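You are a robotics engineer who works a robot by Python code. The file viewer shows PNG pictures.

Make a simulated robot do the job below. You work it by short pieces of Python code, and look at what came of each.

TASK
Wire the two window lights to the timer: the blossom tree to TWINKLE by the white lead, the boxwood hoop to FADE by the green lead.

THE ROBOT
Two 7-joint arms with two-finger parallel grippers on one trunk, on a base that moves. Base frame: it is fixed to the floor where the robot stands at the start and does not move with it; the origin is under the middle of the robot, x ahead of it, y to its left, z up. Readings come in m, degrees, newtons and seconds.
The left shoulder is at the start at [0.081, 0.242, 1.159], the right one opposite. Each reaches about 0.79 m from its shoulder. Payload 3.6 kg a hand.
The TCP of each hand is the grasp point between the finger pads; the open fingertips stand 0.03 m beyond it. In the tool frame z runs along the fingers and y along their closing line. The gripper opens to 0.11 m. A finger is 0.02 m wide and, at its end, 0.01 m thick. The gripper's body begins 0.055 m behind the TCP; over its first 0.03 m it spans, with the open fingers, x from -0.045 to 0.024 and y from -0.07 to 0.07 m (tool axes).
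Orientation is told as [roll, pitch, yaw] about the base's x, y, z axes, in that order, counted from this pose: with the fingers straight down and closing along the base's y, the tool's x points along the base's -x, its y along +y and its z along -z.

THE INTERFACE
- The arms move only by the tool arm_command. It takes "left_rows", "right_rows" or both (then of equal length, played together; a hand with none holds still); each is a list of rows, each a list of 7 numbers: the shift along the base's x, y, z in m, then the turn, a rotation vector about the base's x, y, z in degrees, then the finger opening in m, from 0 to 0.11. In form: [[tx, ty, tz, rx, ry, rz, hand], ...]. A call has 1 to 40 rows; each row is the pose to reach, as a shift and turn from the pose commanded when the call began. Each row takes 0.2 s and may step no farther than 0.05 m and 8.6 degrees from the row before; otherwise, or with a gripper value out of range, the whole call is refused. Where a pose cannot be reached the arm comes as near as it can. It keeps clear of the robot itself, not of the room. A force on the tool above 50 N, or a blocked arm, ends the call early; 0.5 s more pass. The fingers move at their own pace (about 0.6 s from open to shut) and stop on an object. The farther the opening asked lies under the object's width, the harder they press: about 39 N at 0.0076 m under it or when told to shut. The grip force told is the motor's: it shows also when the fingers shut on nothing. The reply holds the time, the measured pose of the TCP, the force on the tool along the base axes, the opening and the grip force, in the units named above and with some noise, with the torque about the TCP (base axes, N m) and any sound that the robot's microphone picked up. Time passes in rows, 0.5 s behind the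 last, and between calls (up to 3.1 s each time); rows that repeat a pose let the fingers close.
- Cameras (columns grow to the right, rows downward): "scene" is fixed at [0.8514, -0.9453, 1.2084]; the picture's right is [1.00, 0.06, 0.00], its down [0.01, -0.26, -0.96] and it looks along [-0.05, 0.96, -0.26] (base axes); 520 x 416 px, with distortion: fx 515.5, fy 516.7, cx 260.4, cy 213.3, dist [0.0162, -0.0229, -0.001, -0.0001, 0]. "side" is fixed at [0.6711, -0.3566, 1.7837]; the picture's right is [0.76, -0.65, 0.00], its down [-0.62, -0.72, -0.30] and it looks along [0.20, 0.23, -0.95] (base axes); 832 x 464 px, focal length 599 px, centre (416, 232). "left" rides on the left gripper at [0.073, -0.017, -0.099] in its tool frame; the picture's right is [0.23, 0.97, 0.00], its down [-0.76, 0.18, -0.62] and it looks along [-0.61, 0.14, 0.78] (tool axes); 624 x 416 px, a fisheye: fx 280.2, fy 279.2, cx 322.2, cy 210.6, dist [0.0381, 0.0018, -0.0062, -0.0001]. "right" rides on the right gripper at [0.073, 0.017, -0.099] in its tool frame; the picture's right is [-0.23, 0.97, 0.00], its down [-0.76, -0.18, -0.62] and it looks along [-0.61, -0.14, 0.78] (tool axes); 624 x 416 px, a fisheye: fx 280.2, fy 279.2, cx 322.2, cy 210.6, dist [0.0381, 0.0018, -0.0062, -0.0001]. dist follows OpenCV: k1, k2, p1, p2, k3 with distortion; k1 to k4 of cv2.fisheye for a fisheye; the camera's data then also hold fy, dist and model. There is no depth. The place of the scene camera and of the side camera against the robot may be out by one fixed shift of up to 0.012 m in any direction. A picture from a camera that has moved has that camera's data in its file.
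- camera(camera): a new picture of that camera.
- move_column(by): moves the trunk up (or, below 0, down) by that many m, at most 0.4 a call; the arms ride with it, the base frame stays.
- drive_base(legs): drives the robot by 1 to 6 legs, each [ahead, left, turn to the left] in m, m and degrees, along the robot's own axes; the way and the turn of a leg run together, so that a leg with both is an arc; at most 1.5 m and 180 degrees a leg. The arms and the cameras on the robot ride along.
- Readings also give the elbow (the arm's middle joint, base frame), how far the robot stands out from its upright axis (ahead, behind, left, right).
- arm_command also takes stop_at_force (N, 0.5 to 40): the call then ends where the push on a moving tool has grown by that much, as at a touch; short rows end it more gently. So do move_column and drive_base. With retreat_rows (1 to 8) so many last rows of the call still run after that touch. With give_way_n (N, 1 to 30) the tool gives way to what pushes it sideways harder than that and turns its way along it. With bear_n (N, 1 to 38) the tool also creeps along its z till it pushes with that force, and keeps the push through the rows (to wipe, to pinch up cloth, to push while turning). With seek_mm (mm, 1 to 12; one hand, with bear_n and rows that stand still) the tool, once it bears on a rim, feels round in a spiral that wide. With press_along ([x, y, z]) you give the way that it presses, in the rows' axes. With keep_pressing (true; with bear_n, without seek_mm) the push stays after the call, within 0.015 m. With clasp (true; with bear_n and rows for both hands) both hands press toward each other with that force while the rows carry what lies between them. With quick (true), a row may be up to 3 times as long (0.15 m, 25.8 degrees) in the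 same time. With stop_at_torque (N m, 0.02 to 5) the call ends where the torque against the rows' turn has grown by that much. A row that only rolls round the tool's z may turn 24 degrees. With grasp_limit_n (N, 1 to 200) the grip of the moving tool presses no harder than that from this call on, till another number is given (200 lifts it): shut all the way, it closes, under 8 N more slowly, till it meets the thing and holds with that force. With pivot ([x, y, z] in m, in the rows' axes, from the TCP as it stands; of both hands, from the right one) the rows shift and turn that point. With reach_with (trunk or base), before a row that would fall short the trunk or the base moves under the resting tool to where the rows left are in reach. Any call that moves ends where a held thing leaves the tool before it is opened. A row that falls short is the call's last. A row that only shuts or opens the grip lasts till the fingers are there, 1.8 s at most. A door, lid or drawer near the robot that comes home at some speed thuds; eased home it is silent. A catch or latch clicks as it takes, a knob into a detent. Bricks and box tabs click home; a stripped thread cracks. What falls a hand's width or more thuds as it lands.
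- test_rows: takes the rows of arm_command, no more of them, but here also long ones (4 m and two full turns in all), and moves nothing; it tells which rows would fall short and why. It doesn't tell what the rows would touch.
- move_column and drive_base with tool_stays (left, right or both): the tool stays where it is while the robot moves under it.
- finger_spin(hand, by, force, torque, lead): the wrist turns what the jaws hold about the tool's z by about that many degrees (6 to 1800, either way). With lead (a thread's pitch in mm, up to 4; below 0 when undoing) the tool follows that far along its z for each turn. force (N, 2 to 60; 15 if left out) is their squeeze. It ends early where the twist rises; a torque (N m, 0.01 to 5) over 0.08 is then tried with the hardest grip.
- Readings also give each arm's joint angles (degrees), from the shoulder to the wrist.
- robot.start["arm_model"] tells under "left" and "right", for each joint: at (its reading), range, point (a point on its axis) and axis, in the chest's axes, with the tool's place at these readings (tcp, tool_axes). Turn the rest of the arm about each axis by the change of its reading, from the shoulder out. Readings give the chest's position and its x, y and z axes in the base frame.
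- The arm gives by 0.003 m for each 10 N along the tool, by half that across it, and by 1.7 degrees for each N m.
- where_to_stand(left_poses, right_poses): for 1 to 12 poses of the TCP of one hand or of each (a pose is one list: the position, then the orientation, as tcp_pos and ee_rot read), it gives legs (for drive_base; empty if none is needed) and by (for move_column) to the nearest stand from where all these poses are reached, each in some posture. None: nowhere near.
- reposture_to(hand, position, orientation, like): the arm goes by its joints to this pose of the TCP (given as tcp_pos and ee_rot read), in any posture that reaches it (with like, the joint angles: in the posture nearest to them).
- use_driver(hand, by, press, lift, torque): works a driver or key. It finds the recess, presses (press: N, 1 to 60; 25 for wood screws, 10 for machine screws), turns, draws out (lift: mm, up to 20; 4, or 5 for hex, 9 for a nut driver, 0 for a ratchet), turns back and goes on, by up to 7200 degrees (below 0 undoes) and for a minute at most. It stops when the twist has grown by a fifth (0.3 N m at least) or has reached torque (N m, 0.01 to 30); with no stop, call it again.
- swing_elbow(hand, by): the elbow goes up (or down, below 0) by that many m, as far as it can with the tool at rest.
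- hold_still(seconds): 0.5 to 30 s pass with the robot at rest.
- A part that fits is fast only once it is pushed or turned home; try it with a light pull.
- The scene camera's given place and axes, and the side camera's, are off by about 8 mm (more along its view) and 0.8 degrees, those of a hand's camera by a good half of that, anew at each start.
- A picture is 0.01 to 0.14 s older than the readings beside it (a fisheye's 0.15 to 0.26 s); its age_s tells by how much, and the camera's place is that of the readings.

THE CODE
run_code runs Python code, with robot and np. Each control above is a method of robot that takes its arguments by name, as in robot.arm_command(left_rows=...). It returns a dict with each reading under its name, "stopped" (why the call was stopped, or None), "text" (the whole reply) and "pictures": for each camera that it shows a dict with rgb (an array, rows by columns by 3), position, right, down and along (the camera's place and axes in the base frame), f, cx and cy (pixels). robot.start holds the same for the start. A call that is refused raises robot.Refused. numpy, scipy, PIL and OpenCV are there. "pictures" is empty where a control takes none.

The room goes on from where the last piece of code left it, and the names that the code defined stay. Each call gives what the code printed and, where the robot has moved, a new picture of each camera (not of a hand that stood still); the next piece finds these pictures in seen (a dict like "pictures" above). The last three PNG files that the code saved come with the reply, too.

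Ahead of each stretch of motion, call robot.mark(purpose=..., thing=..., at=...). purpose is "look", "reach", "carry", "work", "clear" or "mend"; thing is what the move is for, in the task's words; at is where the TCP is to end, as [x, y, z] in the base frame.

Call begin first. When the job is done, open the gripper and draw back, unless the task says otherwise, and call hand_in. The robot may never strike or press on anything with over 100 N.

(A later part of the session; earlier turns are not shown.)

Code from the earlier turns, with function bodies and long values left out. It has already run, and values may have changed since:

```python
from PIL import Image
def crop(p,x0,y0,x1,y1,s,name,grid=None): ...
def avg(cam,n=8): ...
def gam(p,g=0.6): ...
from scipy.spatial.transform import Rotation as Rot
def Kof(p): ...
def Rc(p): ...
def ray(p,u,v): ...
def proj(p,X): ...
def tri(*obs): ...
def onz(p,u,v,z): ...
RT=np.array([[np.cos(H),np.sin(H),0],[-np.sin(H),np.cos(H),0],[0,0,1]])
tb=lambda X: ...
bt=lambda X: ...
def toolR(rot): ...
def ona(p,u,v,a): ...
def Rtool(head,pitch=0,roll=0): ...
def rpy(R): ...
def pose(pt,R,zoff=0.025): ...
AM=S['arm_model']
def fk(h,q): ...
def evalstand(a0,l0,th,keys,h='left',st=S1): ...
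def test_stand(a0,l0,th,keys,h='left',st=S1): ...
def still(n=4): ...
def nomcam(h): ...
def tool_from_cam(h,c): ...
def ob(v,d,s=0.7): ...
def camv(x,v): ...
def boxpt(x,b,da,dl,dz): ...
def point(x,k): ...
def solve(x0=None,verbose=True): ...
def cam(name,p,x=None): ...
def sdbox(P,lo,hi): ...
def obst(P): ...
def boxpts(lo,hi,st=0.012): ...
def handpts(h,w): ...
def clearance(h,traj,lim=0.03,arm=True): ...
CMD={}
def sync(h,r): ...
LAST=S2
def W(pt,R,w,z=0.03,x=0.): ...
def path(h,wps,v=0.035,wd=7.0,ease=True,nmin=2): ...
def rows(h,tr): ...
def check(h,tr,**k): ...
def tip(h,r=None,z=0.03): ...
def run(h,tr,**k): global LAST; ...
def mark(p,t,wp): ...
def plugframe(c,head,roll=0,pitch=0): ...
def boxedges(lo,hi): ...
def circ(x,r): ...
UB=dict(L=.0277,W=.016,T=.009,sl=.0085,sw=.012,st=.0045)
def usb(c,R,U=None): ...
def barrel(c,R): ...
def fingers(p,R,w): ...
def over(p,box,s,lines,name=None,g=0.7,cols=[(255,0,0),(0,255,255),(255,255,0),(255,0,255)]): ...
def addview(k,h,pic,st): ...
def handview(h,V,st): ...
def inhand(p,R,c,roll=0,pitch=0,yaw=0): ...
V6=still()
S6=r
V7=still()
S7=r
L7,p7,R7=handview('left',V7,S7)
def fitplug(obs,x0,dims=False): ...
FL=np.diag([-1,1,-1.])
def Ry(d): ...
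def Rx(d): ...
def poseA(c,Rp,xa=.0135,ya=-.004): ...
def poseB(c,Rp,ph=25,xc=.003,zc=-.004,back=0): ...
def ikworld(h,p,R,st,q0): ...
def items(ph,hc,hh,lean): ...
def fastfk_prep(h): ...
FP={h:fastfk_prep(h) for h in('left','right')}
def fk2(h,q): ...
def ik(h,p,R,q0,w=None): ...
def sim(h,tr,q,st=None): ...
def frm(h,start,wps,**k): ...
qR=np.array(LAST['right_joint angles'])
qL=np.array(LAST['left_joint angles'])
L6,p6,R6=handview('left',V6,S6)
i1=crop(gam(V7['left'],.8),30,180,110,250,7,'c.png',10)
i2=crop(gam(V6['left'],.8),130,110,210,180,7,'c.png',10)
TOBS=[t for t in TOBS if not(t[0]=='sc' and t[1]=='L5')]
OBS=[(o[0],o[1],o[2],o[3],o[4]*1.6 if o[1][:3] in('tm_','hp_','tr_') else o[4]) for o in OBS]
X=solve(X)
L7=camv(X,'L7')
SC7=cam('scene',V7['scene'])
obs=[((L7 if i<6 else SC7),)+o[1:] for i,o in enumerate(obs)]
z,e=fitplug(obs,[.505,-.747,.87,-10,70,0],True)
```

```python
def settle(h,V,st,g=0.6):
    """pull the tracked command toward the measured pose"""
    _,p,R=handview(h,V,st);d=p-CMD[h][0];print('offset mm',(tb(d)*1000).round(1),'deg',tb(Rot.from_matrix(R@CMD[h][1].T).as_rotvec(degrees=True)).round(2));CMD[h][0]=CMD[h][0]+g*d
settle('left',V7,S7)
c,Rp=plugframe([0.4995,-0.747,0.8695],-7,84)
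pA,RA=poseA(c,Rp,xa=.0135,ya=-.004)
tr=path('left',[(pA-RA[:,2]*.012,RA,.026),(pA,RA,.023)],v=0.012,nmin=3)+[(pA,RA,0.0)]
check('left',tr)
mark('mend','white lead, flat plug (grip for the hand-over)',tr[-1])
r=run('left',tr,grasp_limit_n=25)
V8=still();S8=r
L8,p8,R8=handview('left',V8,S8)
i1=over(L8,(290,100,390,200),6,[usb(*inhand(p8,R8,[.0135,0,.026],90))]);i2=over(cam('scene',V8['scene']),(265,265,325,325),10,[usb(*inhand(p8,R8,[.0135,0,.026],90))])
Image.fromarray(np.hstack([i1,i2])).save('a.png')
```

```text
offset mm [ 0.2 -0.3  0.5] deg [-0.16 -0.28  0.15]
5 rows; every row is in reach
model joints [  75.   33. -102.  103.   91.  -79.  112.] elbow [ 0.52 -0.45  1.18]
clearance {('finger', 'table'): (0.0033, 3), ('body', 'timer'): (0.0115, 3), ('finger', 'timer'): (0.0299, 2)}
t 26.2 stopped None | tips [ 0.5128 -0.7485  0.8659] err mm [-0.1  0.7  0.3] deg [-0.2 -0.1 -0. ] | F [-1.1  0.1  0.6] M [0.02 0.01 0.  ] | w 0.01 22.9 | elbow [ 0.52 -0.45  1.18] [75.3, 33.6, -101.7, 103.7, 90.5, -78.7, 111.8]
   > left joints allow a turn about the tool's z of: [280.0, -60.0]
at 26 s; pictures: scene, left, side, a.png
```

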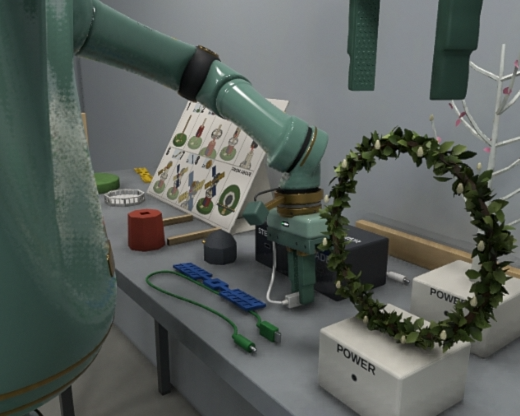

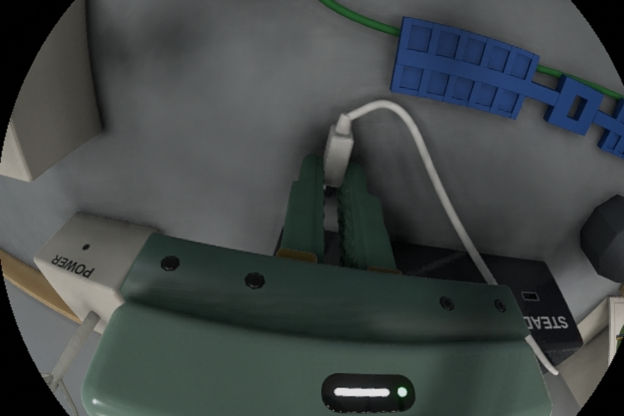

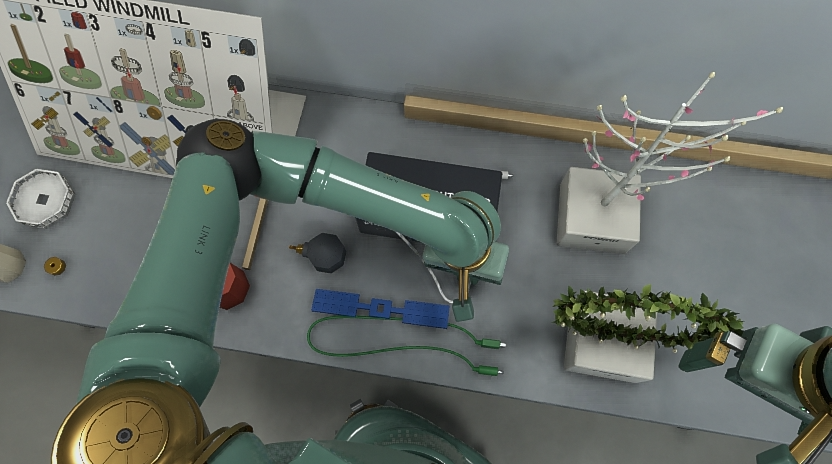

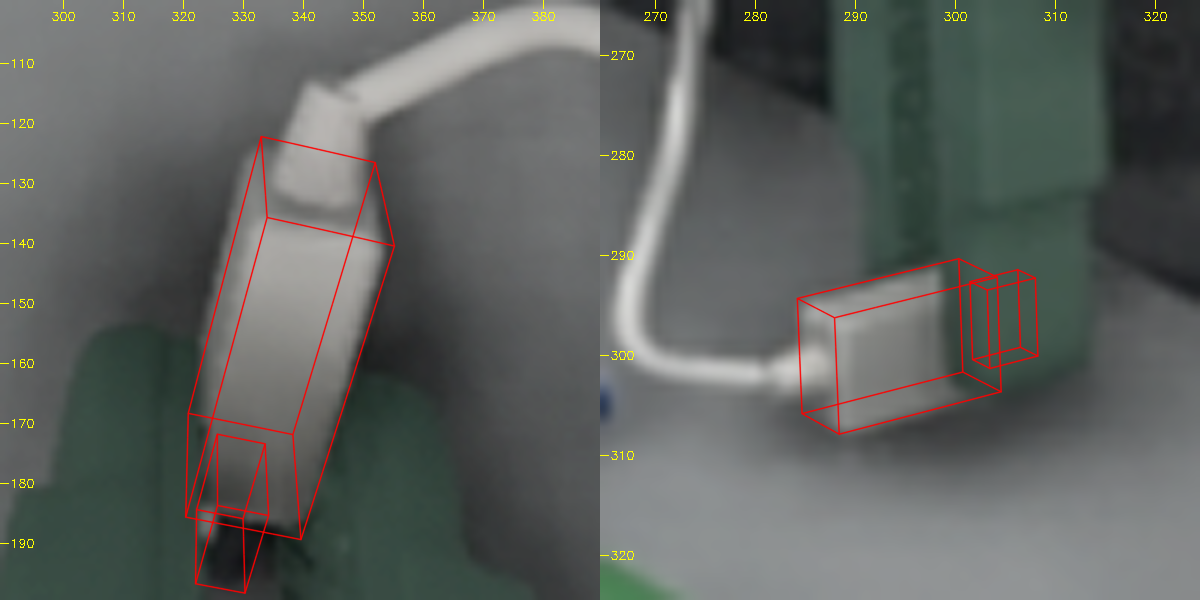

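```python
from scipy.spatial import cKDTree
UB.update(L=.0272,W=.0172,T=.010)
def pad(t1,t2,lead=0):
    n=max(len(t1),len(t2));return t1+[t1[-1]]*(n-len(t1)),t2+[t2[-1]]*(n-len(t2))
def handgap(tl,trr):
    best=(9,)
    for i,((p,R,w),(p2,R2,w2)) in enumerate(zip(tl,trr)):
        for k,(P,r1) in handpts('left',max(w,.01)).items():
            t=cKDTree(P@R.T+p)
            for k2,(Q,r2) in handpts('right',max(w2,.017)).items():
                d=t.query(Q@R2.T+p2)[0].min()-r1-r2
                if d<best[0]: best=(round(d,4),k,k2,i)
    return best
def report(h,r,tr,forced):
    if r['stopped'] or forced: sync(h,r);CMD[h][2]=tr[-1][2]
    else: CMD[h]=list(tr[-1])
    err=tb(np.array(r[h+'_tcp_pos'])-tr[-1][0]);er=tb(Rot.from_matrix(toolR(r[h+'_ee_rot'])@tr[-1][1].T).as_rotvec(degrees=True))
    print(h,'tips',tip(h,r),'err mm',(err*1000).round(1),'deg',er.round(1),'| F',tb(r[h+'_wrist_force']).round(1),'M',tb(r[h+'_moment']).round(2),'| w',r[h+'_grip_width'],r[h+'_gripper_force'],'| elbow',tb(r[h+'_elbow']).round(2),r[h+'_joint angles'])
def run2(tl,trr,**k):
    global LAST
    tl,trr=pad(tl,trr);r=robot.arm_command(left_rows=rows('left',tl),right_rows=rows('right',trr),**k);LAST=r
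    print('t',r['time'],'stopped',r['stopped'])
    report('left',r,tl,False);report('right',r,trr,False)
    for ln in r['text'].split('\n'):
        if not ln.startswith(('time','left_','right_','trunk','robot x','stands','chest')): print('   >',ln)
    return r
def check2(tl,trr):
    tl,trr=pad(tl,trr);print(len(tl),'rows;',robot.test_rows(left_rows=rows('left',tl),right_rows=rows('right',trr))['text'])
    clearance('left',tl);clearance('right',trr);print('hands',handgap(tl,trr))
settle('right',V8,S8);settle('left',V8,S8)
PH=28;ho=plugframe([.46,-.68,.98],-25,90-63)
A_=(*poseA(*ho,xa=.0137),0);Bp=(*poseB(*ho,PH,back=.03),.032);B_=(*poseB(*ho,PH),.032)
tl=path('left',[W([.50,-.74,.905],Rtool(-10,0,-12),0),A_],v=.02,wd=5.5)
trr=path('right',[W([.365,-.87,1.16],Rtool(-22,10,5),.07),(*poseB(*ho,PH,back=.09),.04),Bp],v=.03)
check2(tl,trr)
tl2,tr2=pad(tl,trr+frm('right',Bp,[B_]));print(robot.test_rows(left_rows=rows('left',tl2),right_rows=rows('right',tr2))['text'],handgap([A_],[B_]))
Aw=(A_[0]-A_[1][:,2]*.08,A_[1],.03)
tl3=tl2+frm('left',A_,[Aw]);tr3=tr2+[B_]*(len(tl3)-len(tr2))
tr3+=frm('right',B_,[(*poseB(*plugframe([.52,-.67,.898],0),PH),0),(*poseB(*plugframe([.548,-.67,.898],0),PH),0)]);tl3,tr3=pad(tl3,tr3)
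print(len(tl3),robot.test_rows(left_rows=rows('left',tl3),right_rows=rows('right',tr3))['text']);clearance('right',tr3)
```

```text
offset mm [-0.   0.3 -0.6] deg [-0.01  0.04 -0.04]
offset mm [-0.4 -0.2 -0.3] deg [-0.32  0.06 -0.1 ]
16 rows; right hand would fall short: row 8, 9, 10, 11, 12, 13, 14, 15, 16 (row 8: the arm would meet the robot's body; short by 0.019 m and 3.0 degrees; the last pose is in reach with the trunk moved by 0.1 m; with reach_with the robot looks for a place from which the rows are in reach)
model joints [ 52.  69. -77. 112. 149. -51.  13.] elbow [ 0.43 -0.27  1.19]
clearance {('finger', 'table'): (0.0158, 0), ('body', 'timer'): (0.022, 0)}
model joints [ 100.  -12. -114.  117. -162.   85.  -49.] elbow [ 0.36 -0.97  1.3 ]
clearance {}
hands (np.float64(0.0153), 'finger', 'finger', 15)
right hand would fall short: row 8, 9, 10, 11, 12, 13, 14, 15, 16, 17, 18 (row 8: the arm would meet the robot's body; short by 0.019 m and 3.0 degrees; another posture of the arm reaches the last pose; with reach_with the robot looks for a place from which the rows are in reach) (np.float64(0.0023), 'finger', 'finger', 0)
32 right hand would fall short: row 8, 9, 10, 11, 12, 13, 14, 15, 16, 17, 18, 19, 20, 21, 22, 23, 24, 25, 26, 27, 28, 29, 30, 31, 32 (row 8: the arm would meet the robot's body; short by 0.019 m and 3.0 degrees; another posture of the arm reaches the last pose; with reach_with the robot looks for a place from which the rows are in reach)
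model joints [  83.  -22. -118.   73. -145.   73. -109.] elbow [ 0.35 -0.92  1.21]
clearance {('finger', 'sail'): (0.0226, 27), ('finger', 'table'): (0.0246, 29), ('finger', 'timer'): (0.0061, 31)}
at 26 s; pictures: scene, side
```

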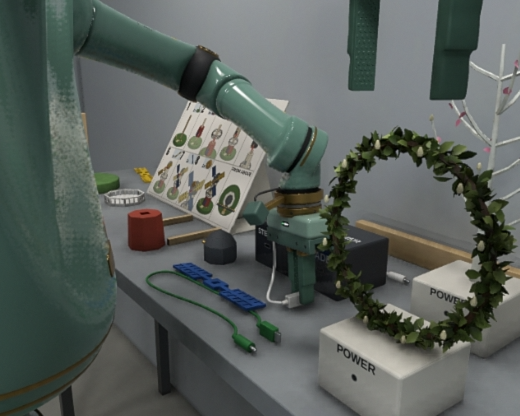

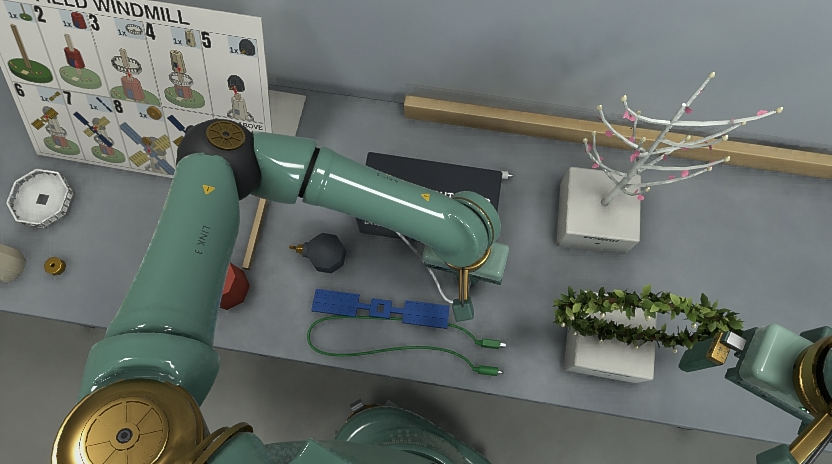

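```python
def plan_ho(hc,hh,lean,ph,sock=-.67):
    ho=plugframe(hc,hh,90-lean)
    A_=(*poseA(*ho,xa=.0137),0);Bp=(*poseB(*ho,ph,back=.03),.032);B_=(*poseB(*ho,ph),.032)
    tl=path('left',[W([.505,-.735,.905],Rtool(-10,0,-12),0),A_],v=.02,wd=5.5)
    trr=path('right',[W([.41,-.87,1.17],Rtool(-22,5,5),.07),(*poseB(*ho,ph,back=.09),.04),Bp],v=.03)
    tl2,tr2=pad(tl,trr+frm('right',Bp,[B_]))
    Aw=(A_[0]-A_[1][:,2]*.08,A_[1],.03)
    tl3=tl2+frm('left',A_,[Aw]);tr3=tr2+[B_]*(len(tl3)-len(tr2))
    tr3+=frm('right',B_,[(*poseB(*plugframe([.52,sock,.898],0),ph),0),(*poseB(*plugframe([.548,sock,.898],0),ph),0)]);tl3,tr3=pad(tl3,tr3)
    return ho,A_,Bp,B_,tl,trr,tl3,tr3
qR=np.array(LAST['right_joint angles'])
for hc,hh,lean,ph in [([.50,-.68,.975],-25,63,18),([.52,-.68,.985],-25,63,25),([.50,-.69,.975],-15,63,15),([.52,-.70,.985],-20,65,22),([.50,-.70,.97],-25,65,10)]:
    ho,A_,Bp,B_,tl,trr,tl3,tr3=plan_ho(hc,hh,lean,ph)
    print(hc,hh,lean,ph,len(trr),len(tl3),robot.test_rows(left_rows=rows('left',tl3),right_rows=rows('right',tr3))['text'])
    print('   ',sim('right',tr3,qR),sim('right',plan_ho(hc,hh,lean,ph,-.737)[-1],qR)[1:])
```

```text
[0.5, -0.68, 0.975] -25 63 18 16 32 every row is in reach
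    (array([  78.2492,  -21.1822, -108.2656,   65.1854, -139.807 ,   79.3834, -127.5688]), np.float64(0.0), np.float64(1.8), np.float64(0.031), array([ 0.3472, -0.9145,  1.1897])) (np.float64(0.0), np.float64(7.4), np.float64(0.003), array([ 0.3533, -0.9746,  1.2135]))
[0.52, -0.68, 0.985] -25 63 25 16 32 every row is in reach
    (array([  80.7893,  -20.7497, -113.7753,   71.3148, -144.8112,   75.3917, -115.4891]), np.float64(0.01), np.float64(2.3), np.float64(0.034), array([ 0.3501, -0.9189,  1.1987])) (np.float64(0.01), np.float64(4.3), np.float64(0.01), array([ 0.356 , -0.9736,  1.2275]))
[0.5, -0.69, 0.975] -15 63 15 15 30 every row is in reach
    (array([  76.0579,  -21.5224, -104.5312,   61.9696, -140.2903,   82.8257, -133.7399]), np.float64(0.0), np.float64(1.5), np.float64(0.018), array([ 0.3443, -0.911 ,  1.1816])) (np.float64(0.0), np.float64(12.5), np.float64(-0.002), array([ 0.3504, -0.9745,  1.2007]))
[0.52, -0.7, 0.985] -20 65 22 15 30 every row is in reach
    (array([  78.509 ,  -20.3444, -109.9521,   68.906 , -144.4351,   78.2828, -121.9018]), np.float64(0.0), np.float64(2.7), np.float64(0.029), array([ 0.3476, -0.9194,  1.1895])) (np.float64(0.01), np.float64(8.4), np.float64(0.002), array([ 0.3516, -0.9801,  1.2084]))
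[0.5, -0.7, 0.97] -25 65 10 15 31 every row is in reach
    (array([  69.941 ,  -22.7363,  -94.3206,   55.667 , -147.9467,   91.8371, -146.3356]), np.float64(0.01), np.float64(0.3), np.float64(0.016), array([ 0.335 , -0.9002,  1.1601])) (np.float64(0.0), np.float64(10.8), np.float64(0.0), array([ 0.3517, -0.9651,  1.2031]))
at 26 s; pictures: scene, side
```

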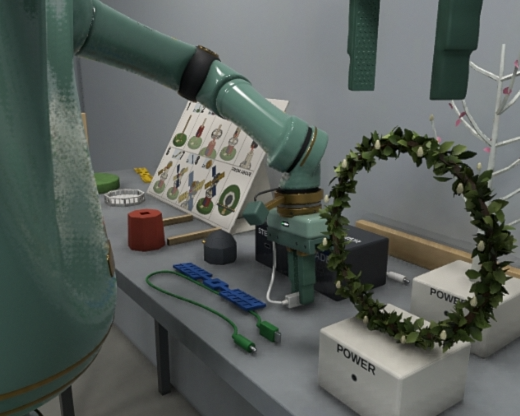

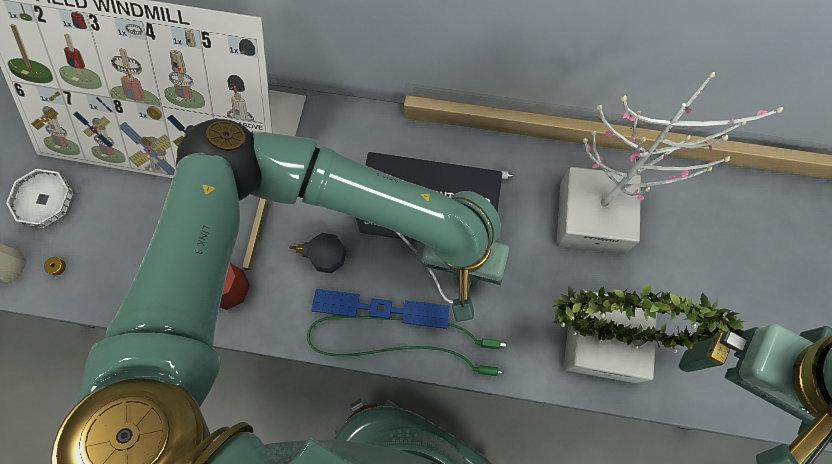

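```python
PH=22
ho,A_,Bp,B_,tl,trr,tl3,tr3=plan_ho([.508,-.68,.985],-25,63,PH)
print(robot.test_rows(left_rows=rows('left',tl3),right_rows=rows('right',tr3))['text'])
check2(tl,trr);clearance('left',tl3);clearance('right',tr3);print(handgap(tl3,tr3))
```

```text
every row is in reach
16 rows; every row is in reach
model joints [ 54.  65. -75. 102. 154. -60.  15.] elbow [ 0.44 -0.29  1.18]
clearance {('finger', 'table'): (0.0156, 0), ('body', 'timer'): (0.0214, 0)}
model joints [  87.   -3. -102.  108. -158.   84.  -75.] elbow [ 0.35 -1.01  1.23]
clearance {}
hands (np.float64(0.0129), 'finger', 'finger', 15)
model joints [ 50.  71. -63.  98. 162. -76.  18.] elbow [ 0.42 -0.26  1.2 ]
clearance {('finger', 'table'): (0.0156, 0), ('body', 'timer'): (0.0214, 0), ('wrist', 'card'): (0.0297, 31)}
model joints [  80.  -21. -112.   69. -142.   77. -121.] elbow [ 0.35 -0.92  1.2 ]
clearance {('finger', 'table'): (0.0265, 29), ('finger', 'timer'): (0.0061, 31)}
(np.float64(0.0023), 'finger', 'finger', 17)
at 26 s; pictures: scene, side
```

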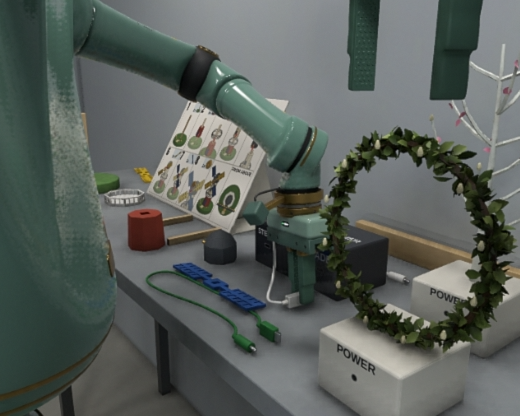

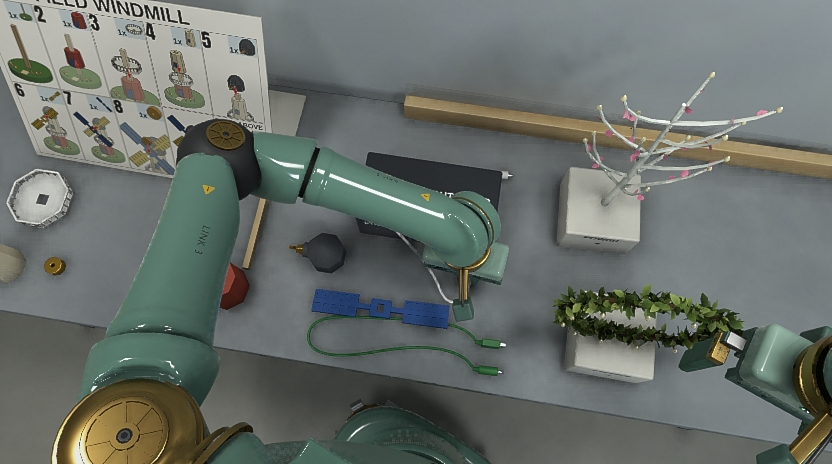

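```python
mark('carry','white lead, flat plug (hand-over to the right hand)',A_)
r=run2(tl,trr)
V9=still();S9=r
L9,pl,Rl=handview('left',V9,S9);R9,pr_,Rr=handview('right',V9,S9)
pg=inhand(pl,Rl,[.0137,0,.026],90)
i1=over(R9,(250,90,400,230),5,[usb(*pg),fingers(pr_,Rr,.032),fingers(pl,Rl,.01)])
i2=over(L9,(260,90,410,230),5,[usb(*pg),fingers(pr_,Rr,.032)])
Image.fromarray(np.hstack([i1,i2])).save('a.png')
```

```text
t 29.8 stopped None
left tips [ 0.5203 -0.6886  0.9817] err mm [ 1.2  0.6 -1.5] deg [-0.1  0.   0.4] | F [-1.6 -0.9  0.7] M [-0.01 -0.01  0.03] | w 0.01 22.8 | elbow [ 0.44 -0.29  1.18] [54.1, 64.5, -75.2, 101.5, 154.1, -59.9, 14.2]
right tips [ 0.487  -0.6814  1.0006] err mm [-1.2 -0.4 -2.3] deg [-0.1  0.1 -0.2] | F [ 0.  -1.2 -1. ] M [-0.02 -0.02  0.03] | w 0.0318 0.1 | elbow [ 0.35 -1.01  1.25] [90.5, -4.2, -104.7, 107.5, -155.4, 80.0, -70.1]
   > left joints allow a turn about the tool's z of: [260.0, -160.0]
   > right joints allow a turn about the tool's z of: [250.0, -150.0]
at 30 s; pictures: scene, right, left, side, a.png
```

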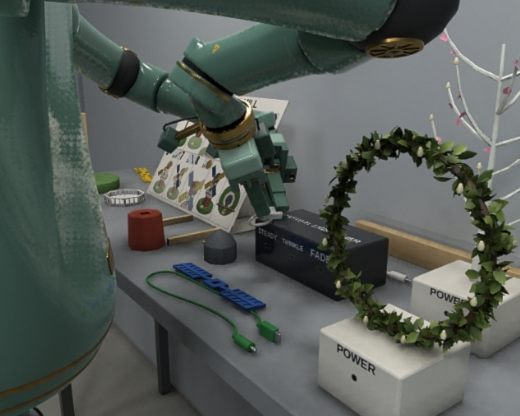

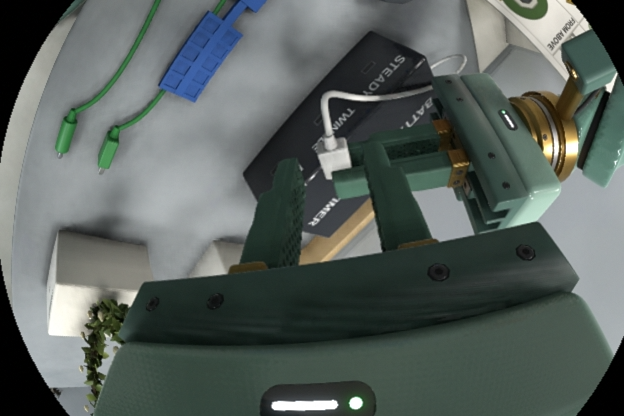

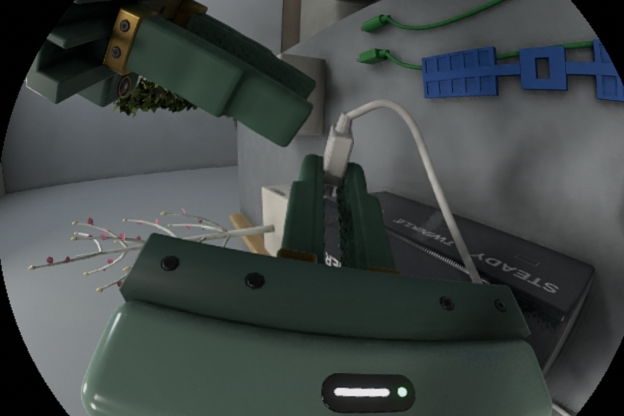

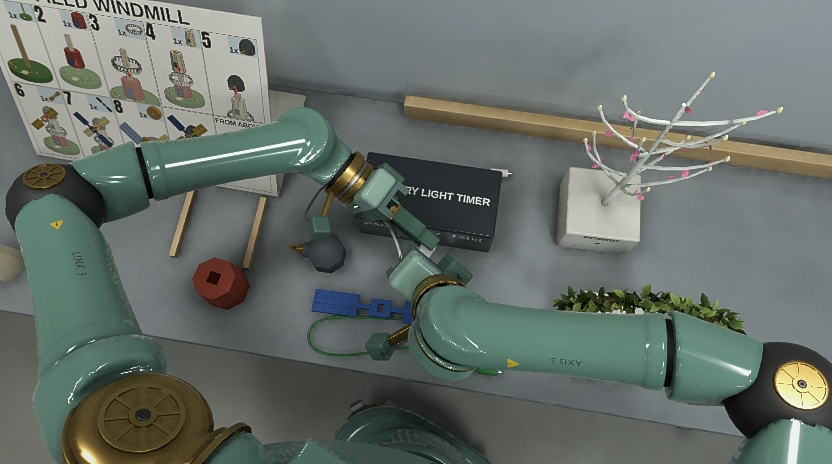

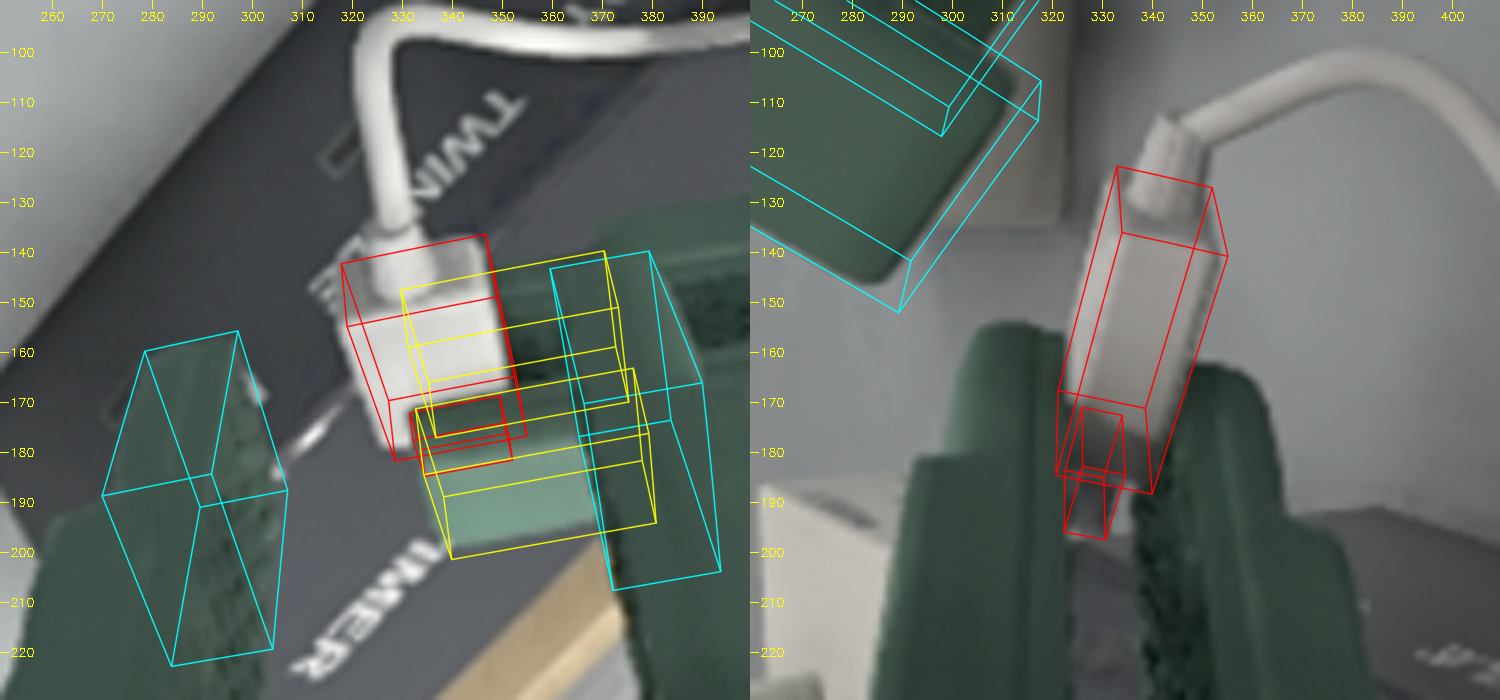

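```python
pB,RB=poseB(*pg,PH,xc=.0025,zc=-.0045)
d=pB-pr_;print('move in tool axes',Rr.T@d,Rot.from_matrix(RB@Rr.T).as_rotvec(degrees=True))
pB=CMD['right'][0]+d;RB=CMD['right'][1]
tr=path('right',[(pB,RB,.028)],v=.012)+[(pB,RB,0.0)]
print(robot.test_rows(right_rows=rows('right',tr))['text'])
mark('reach','white lead, flat plug (hand-over to the right hand)',tr[-1])
r=run('right',tr)
print(tb(r['left_wrist_force']),r['left_grip_width'])
V10=still();S10=r
L10,pl,Rl=handview('left',V10,S10);R10,pr_,Rr=handview('right',V10,S10)
pg=inhand(pl,Rl,[.0137,0,.026],90)
i1=over(R10,(250,110,400,250),5,[usb(*pg)])
i2=over(L10,(260,90,410,230),5,[usb(*pg),fingers(pr_,Rr,.017)])
Image.fromarray(np.hstack([i1,i2])).save('a.png')
print('plug in right tool',Rr.T@(bt(pg[0])-pr_))
```

```text
move in tool axes [-0.0008  0.0014  0.03  ] [ 0.1058 -0.0115  0.4687]
every row is in reach
t 31.7 stopped None | tips [ 0.5048 -0.6728  0.9774] err mm [ 0.   0.9 -1.4] deg [-0.2  0.3 -0.2] | F [-0.6 -0.9 -0.1] M [-0.05  0.05 -0.07] | w 0.0167 39.1 | elbow [ 0.35 -1.    1.23] [87.5, -6.3, -106.2, 101.0, -155.5, 76.5, -71.3]
   > right joints allow a turn about the tool's z of: [250.0, -140.0]
[0.9403 0.6449 2.4   ] 0.0099
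plug in right tool [-0.008  -0.0005  0.0249]
at 32 s; pictures: scene, right, side, a.png
```

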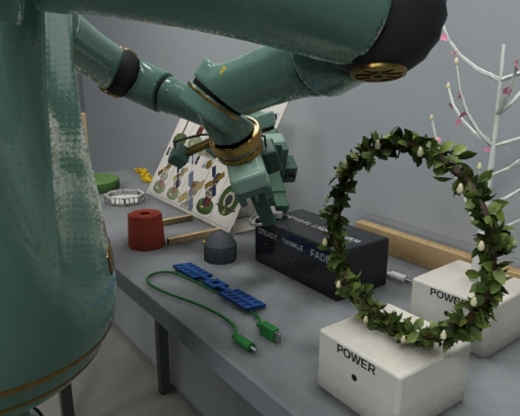

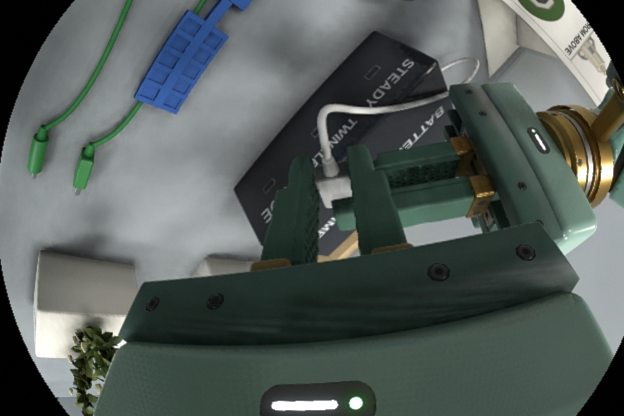

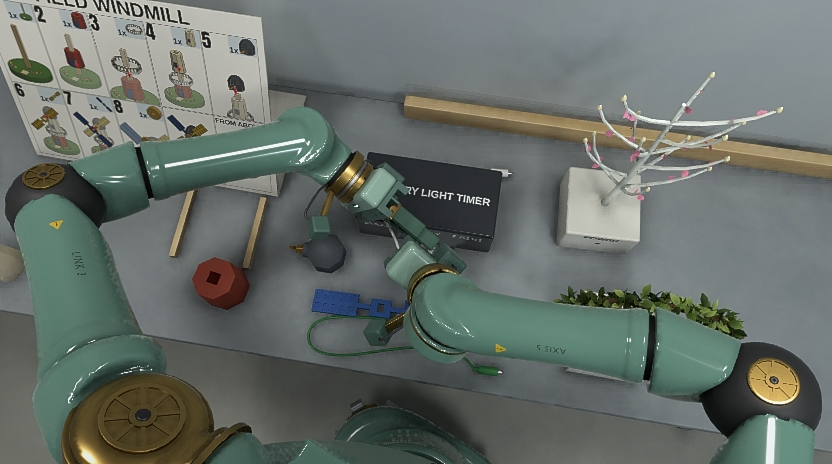

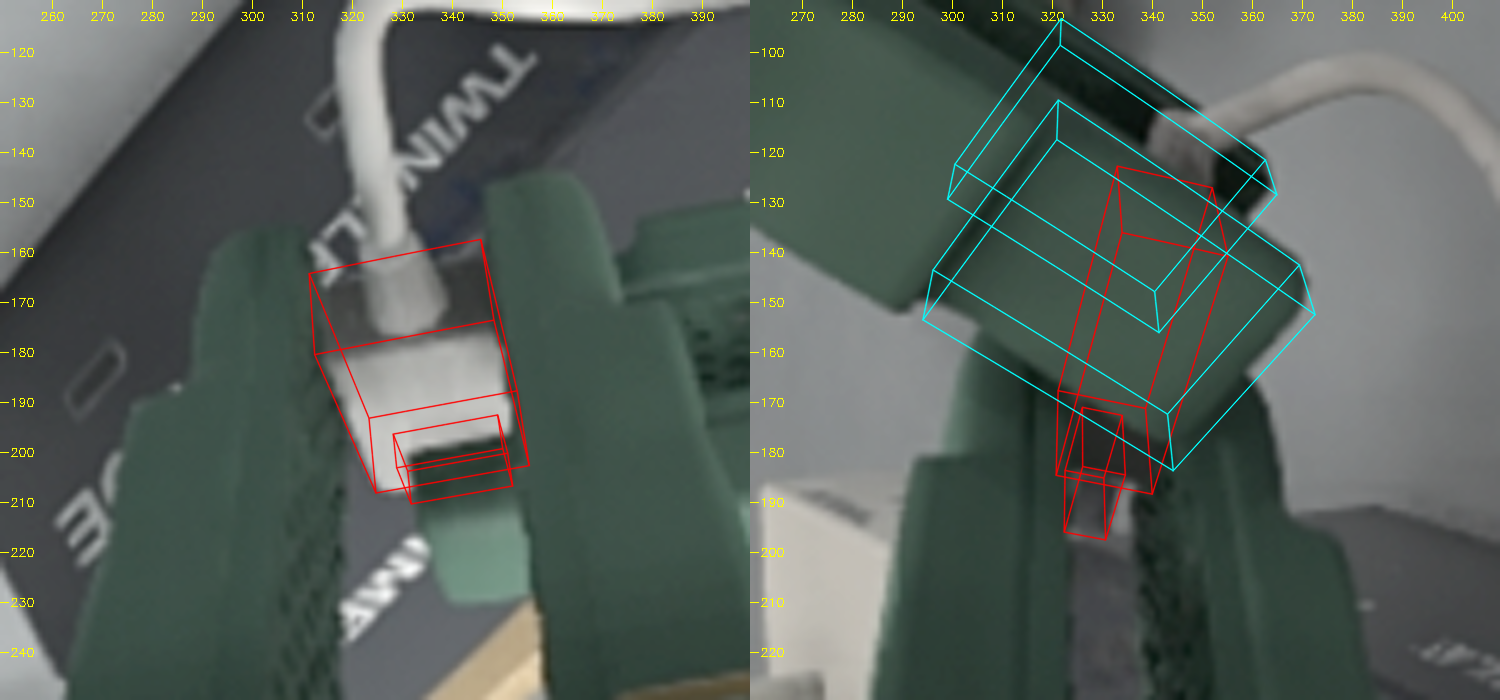

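```python
def hold(c,Rp,ct,ph):
    """tool pose that puts a plug (centre ct in the tool frame, pitched by ph) at c,Rp"""
    R=RT.T@Rp@Ry(-ph)@FL;return bt(c)-R@np.array(ct),R
CT=np.array([-.0083,0,.0238])
settle('right',V10,S10);settle('left',V10,S10)
pA,RA,_=CMD['left']
lh=W([.645,-.66,.99],Rtool(-72,0,0),.028)
tl=[(pA,RA,.024)]+frm('left',(pA,RA,.024),[(pA-RA[:,2]*.035,RA,.026),W([.60,-.635,1.015],Rtool(-45,0,-32),.028),lh],v=.025)
pre=(*hold(*plugframe([.525,-.6704,.8975],0),CT,PH),0)
trr=[tuple(CMD['right'])]*4+path('right',[(*hold(*plugframe([.505,-.672,.93],-8,8),CT,PH),0),pre],v=.018,wd=5)
check2(tl,trr)
```

```text
offset mm [ 0.5  0.1 -0.8] deg [-0.16  0.24 -0.28]
offset mm [ 0.5  0.7 -0.4] deg [-0.02  0.18  0.35]
17 rows; every row is in reach
model joints [  81.   44.  -83.   93.  114. -107.   31.] elbow [ 0.52 -0.4   1.23]
clearance {('wrist', 'card'): (0.0219, 6), ('forearm', 'card'): (0.0299, 6)}
model joints [  83.  -21. -116.   75. -140.   75. -113.] elbow [ 0.35 -0.92  1.21]
clearance {('finger', 'table'): (0.0249, 16), ('finger', 'timer'): (0.0282, 12)}
hands (np.float64(0.0058), 'finger', 'finger', 1)
at 32 s; pictures: scene, side
```

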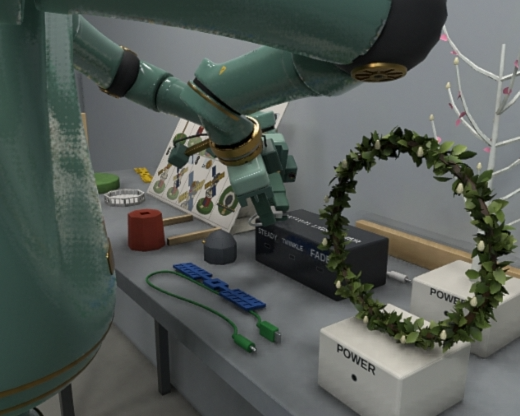

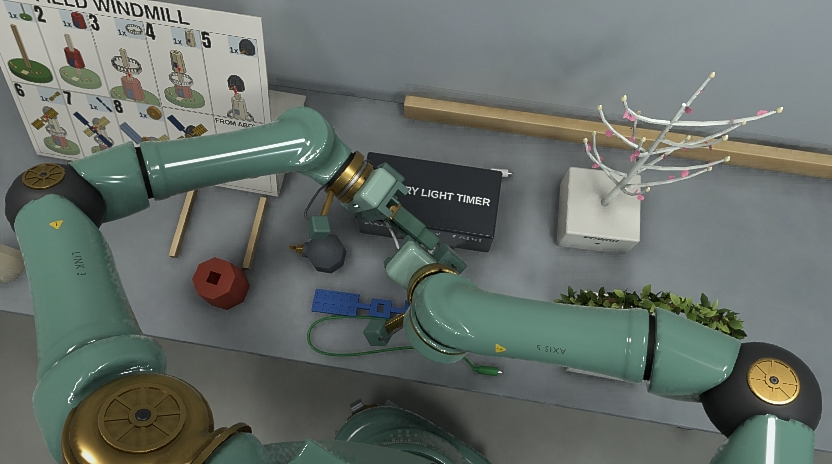

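```python
tl=[(pA,RA,.024)]+frm('left',(pA,RA,.024),[(pA-RA[:,2]*.03,RA,.026),W([.585,-.655,1.015],Rtool(-42,0,-32),.028),lh],v=.025)
a_,b_=pad(tl,trr);clearance('left',a_);print(handgap(a_[4:],b_[4:]))
mark('carry','white lead, flat plug to TWINKLE',pre)
r=run2(tl,trr)
V11=still();S11=r
R11,pr_,Rr=handview('right',V11,S11)
def socket(k,x=None):
    c=tb(point(x or X,k));return [bt(c+np.array([[0,-.0076,-.004],[0,.0076,-.004],[0,.0076,.004],[0,-.0076,.004],[0,-.0076,-.004]]))]
pg=inhand(pr_,Rr,CT,0,-PH)
over(R11,(285,135,385,255),8,[usb(*pg),socket('s_tw')],'a.png',g=.5)
crop(gam(V11['right'],.5),285,135,385,255,8,'b.png',10)
over(cam('scene',V11['scene']),(245,220,325,290),12,[usb(*pg),socket('s_tw')],'c.png')
print(pg)
```

```text
model joints [  82.   44.  -85.   93.  114. -105.   31.] elbow [ 0.52 -0.4   1.23]
clearance {}
(np.float64(0.0313), 'finger', 'finger', 0)
t 35.7 stopped None
left tips [ 0.6462 -0.6596  0.9898] err mm [ 1.2  0.5 -0.2] deg [-0.3  0.1  0.2] | F [0.6 0.7 0.4] M [ 0.   -0.01  0.02] | w 0.028 0.0 | elbow [ 0.52 -0.4   1.23] [82.1, 44.3, -84.7, 92.8, 114.4, -105.0, 31.0]
right tips [ 0.5171 -0.6694  0.8904] err mm [-2.6  1.   1.7] deg [-0.  -0.1 -0.2] | F [ 0.3 -0.3 -0.1] M [ 0.01 -0.02 -0.02] | w 0.0167 39.1 | elbow [ 0.36 -0.91  1.23] [86.7, -22.2, -119.3, 75.7, -135.5, 71.3, -109.1]
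   > left joints allow a turn about the tool's z of: [210.0, -150.0]
   > right joints allow a turn about the tool's z of: [300.0, -60.0]
(array([ 0.5231, -0.6694,  0.8995]), array([[ 1.    ,  0.0039,  0.0007],
       [-0.0039,  1.    , -0.0005],
       [-0.0007,  0.0005,  1.    ]]))
at 36 s; pictures: scene, right, left, side, a.png, b.png, c.png
```

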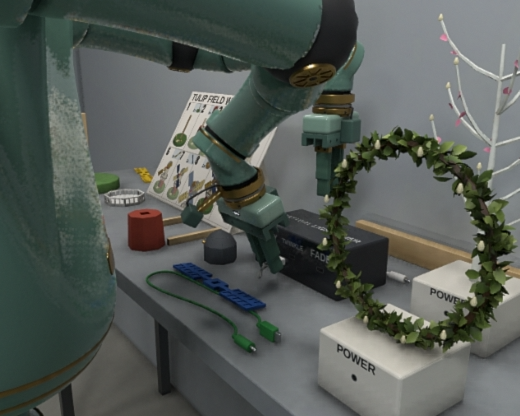

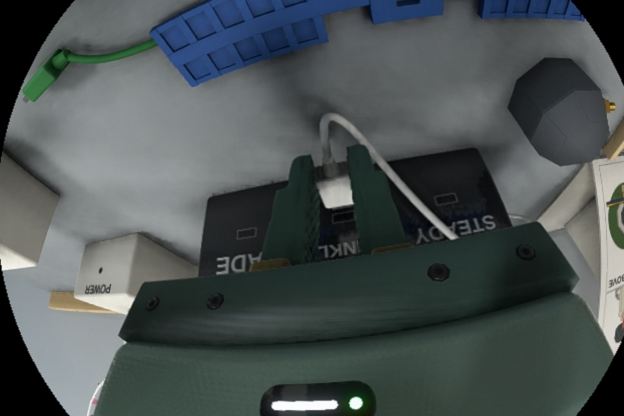

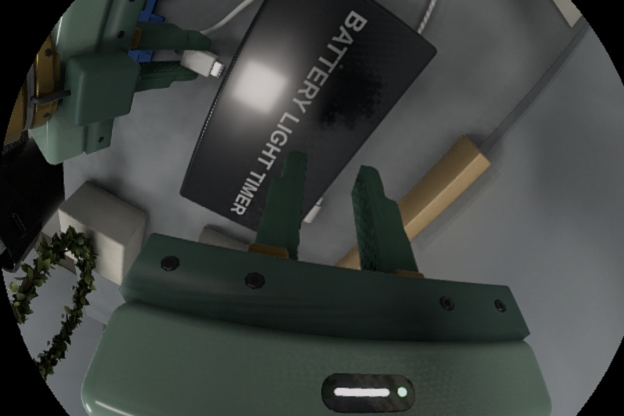

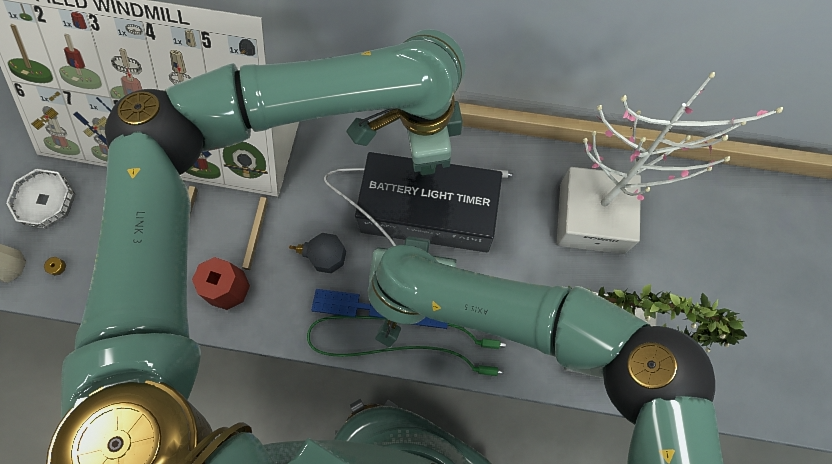

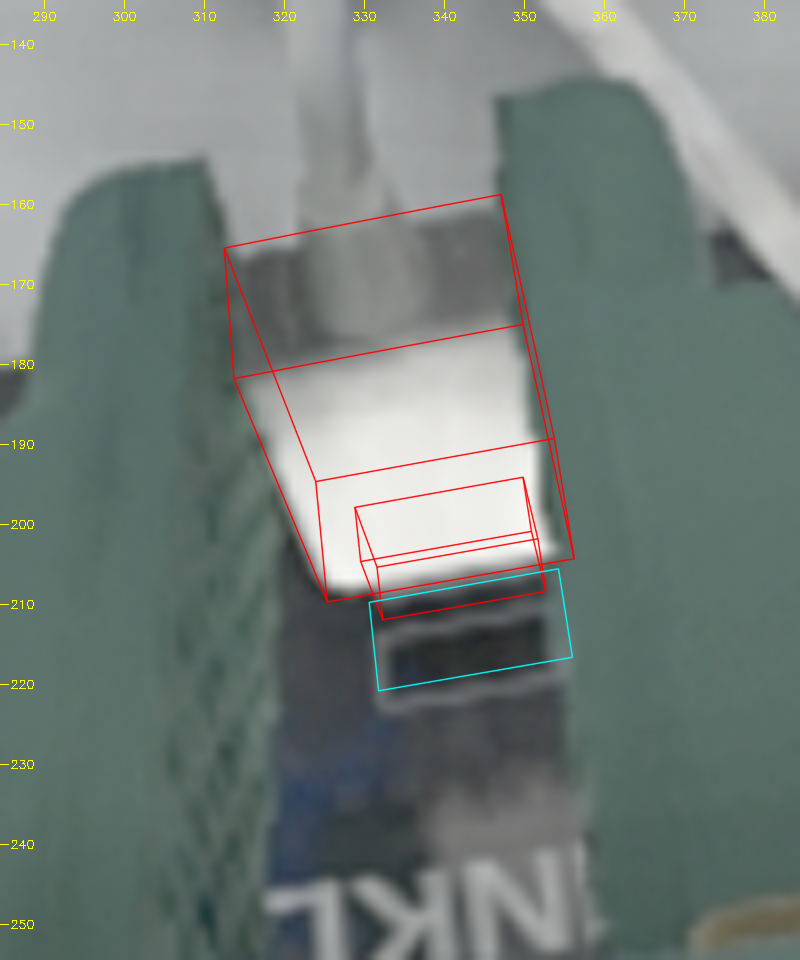

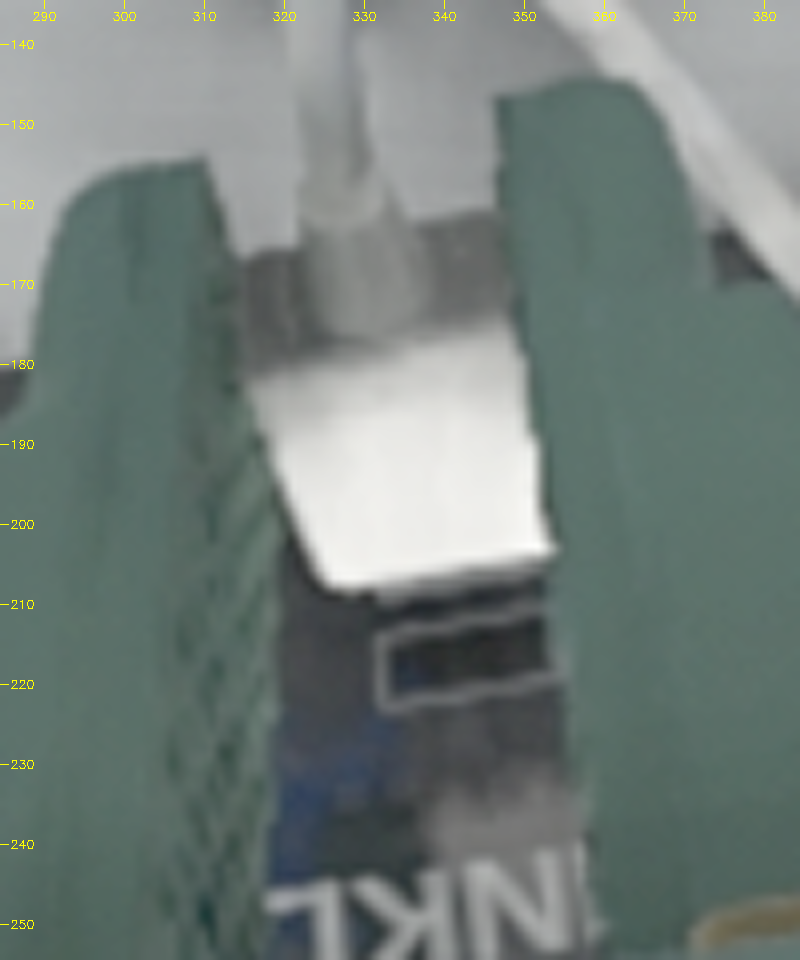

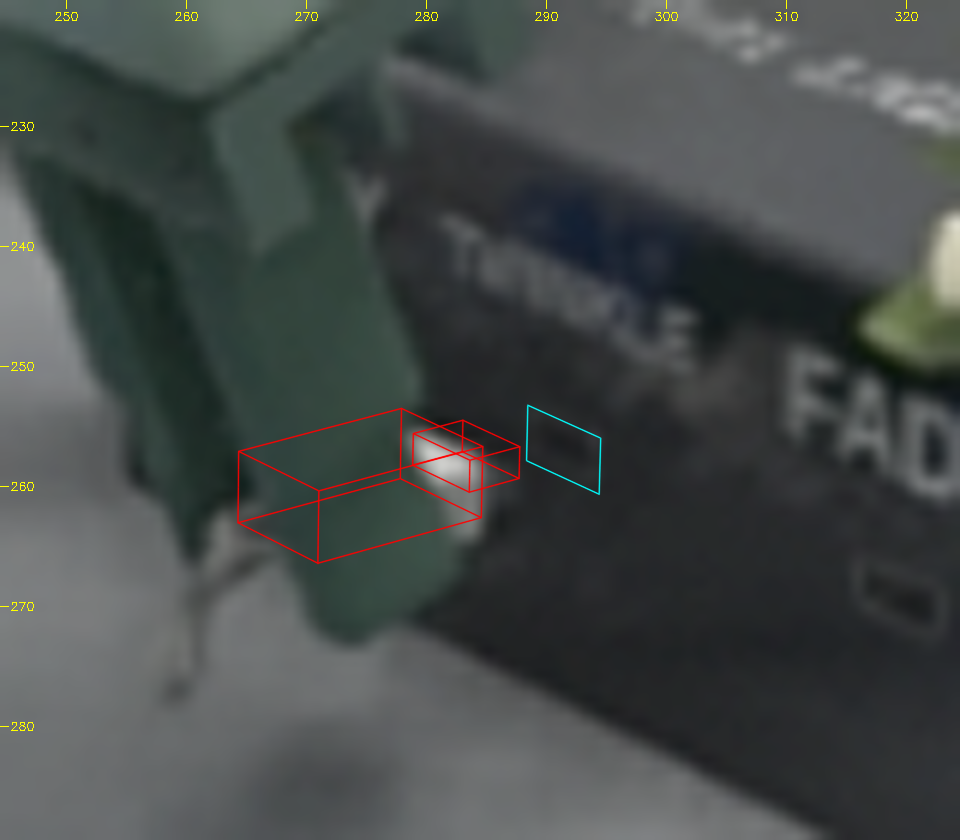

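```python
i1=crop(gam(V11['right'],.5),222,215,272,250,10,'a.png',10);i2=crop(gam(V11['right'],.5),422,182,472,217,10,'a.png',10)
i3=crop(gam(V11['right'],.8),75,252,125,287,10,'a.png',10);i4=crop(gam(V11['right'],.5),318,197,368,232,10,'a.png',10)
Image.fromarray(np.vstack([np.hstack([i1,i2]),np.hstack([i3,i4])])).save('a.png')
L11,pl,Rl=handview('left',V11,S11)
i1=over(L11,(170,25,250,105),8,[usb(*pg),socket('s_tw')]);i2=crop(gam(V11['left'],.6),170,25,250,105,8,'b.png',10)
Image.fromarray(np.hstack([i1,i2])).save('b.png')
crop(gam(V11['right'],.6),190,130,520,290,4,'c.png',10)
print(tool_from_cam('right',V11['right'])[0]@RT.T,tb(S11['right_tcp_pos']),tb(CMD['right'][0]))
```

```text
[ 0.5072 -0.6694  0.9188] [ 0.5058 -0.6694  0.9182] [ 0.5084 -0.6704  0.9165]
at 36 s; pictures: a.png, b.png, c.png
```

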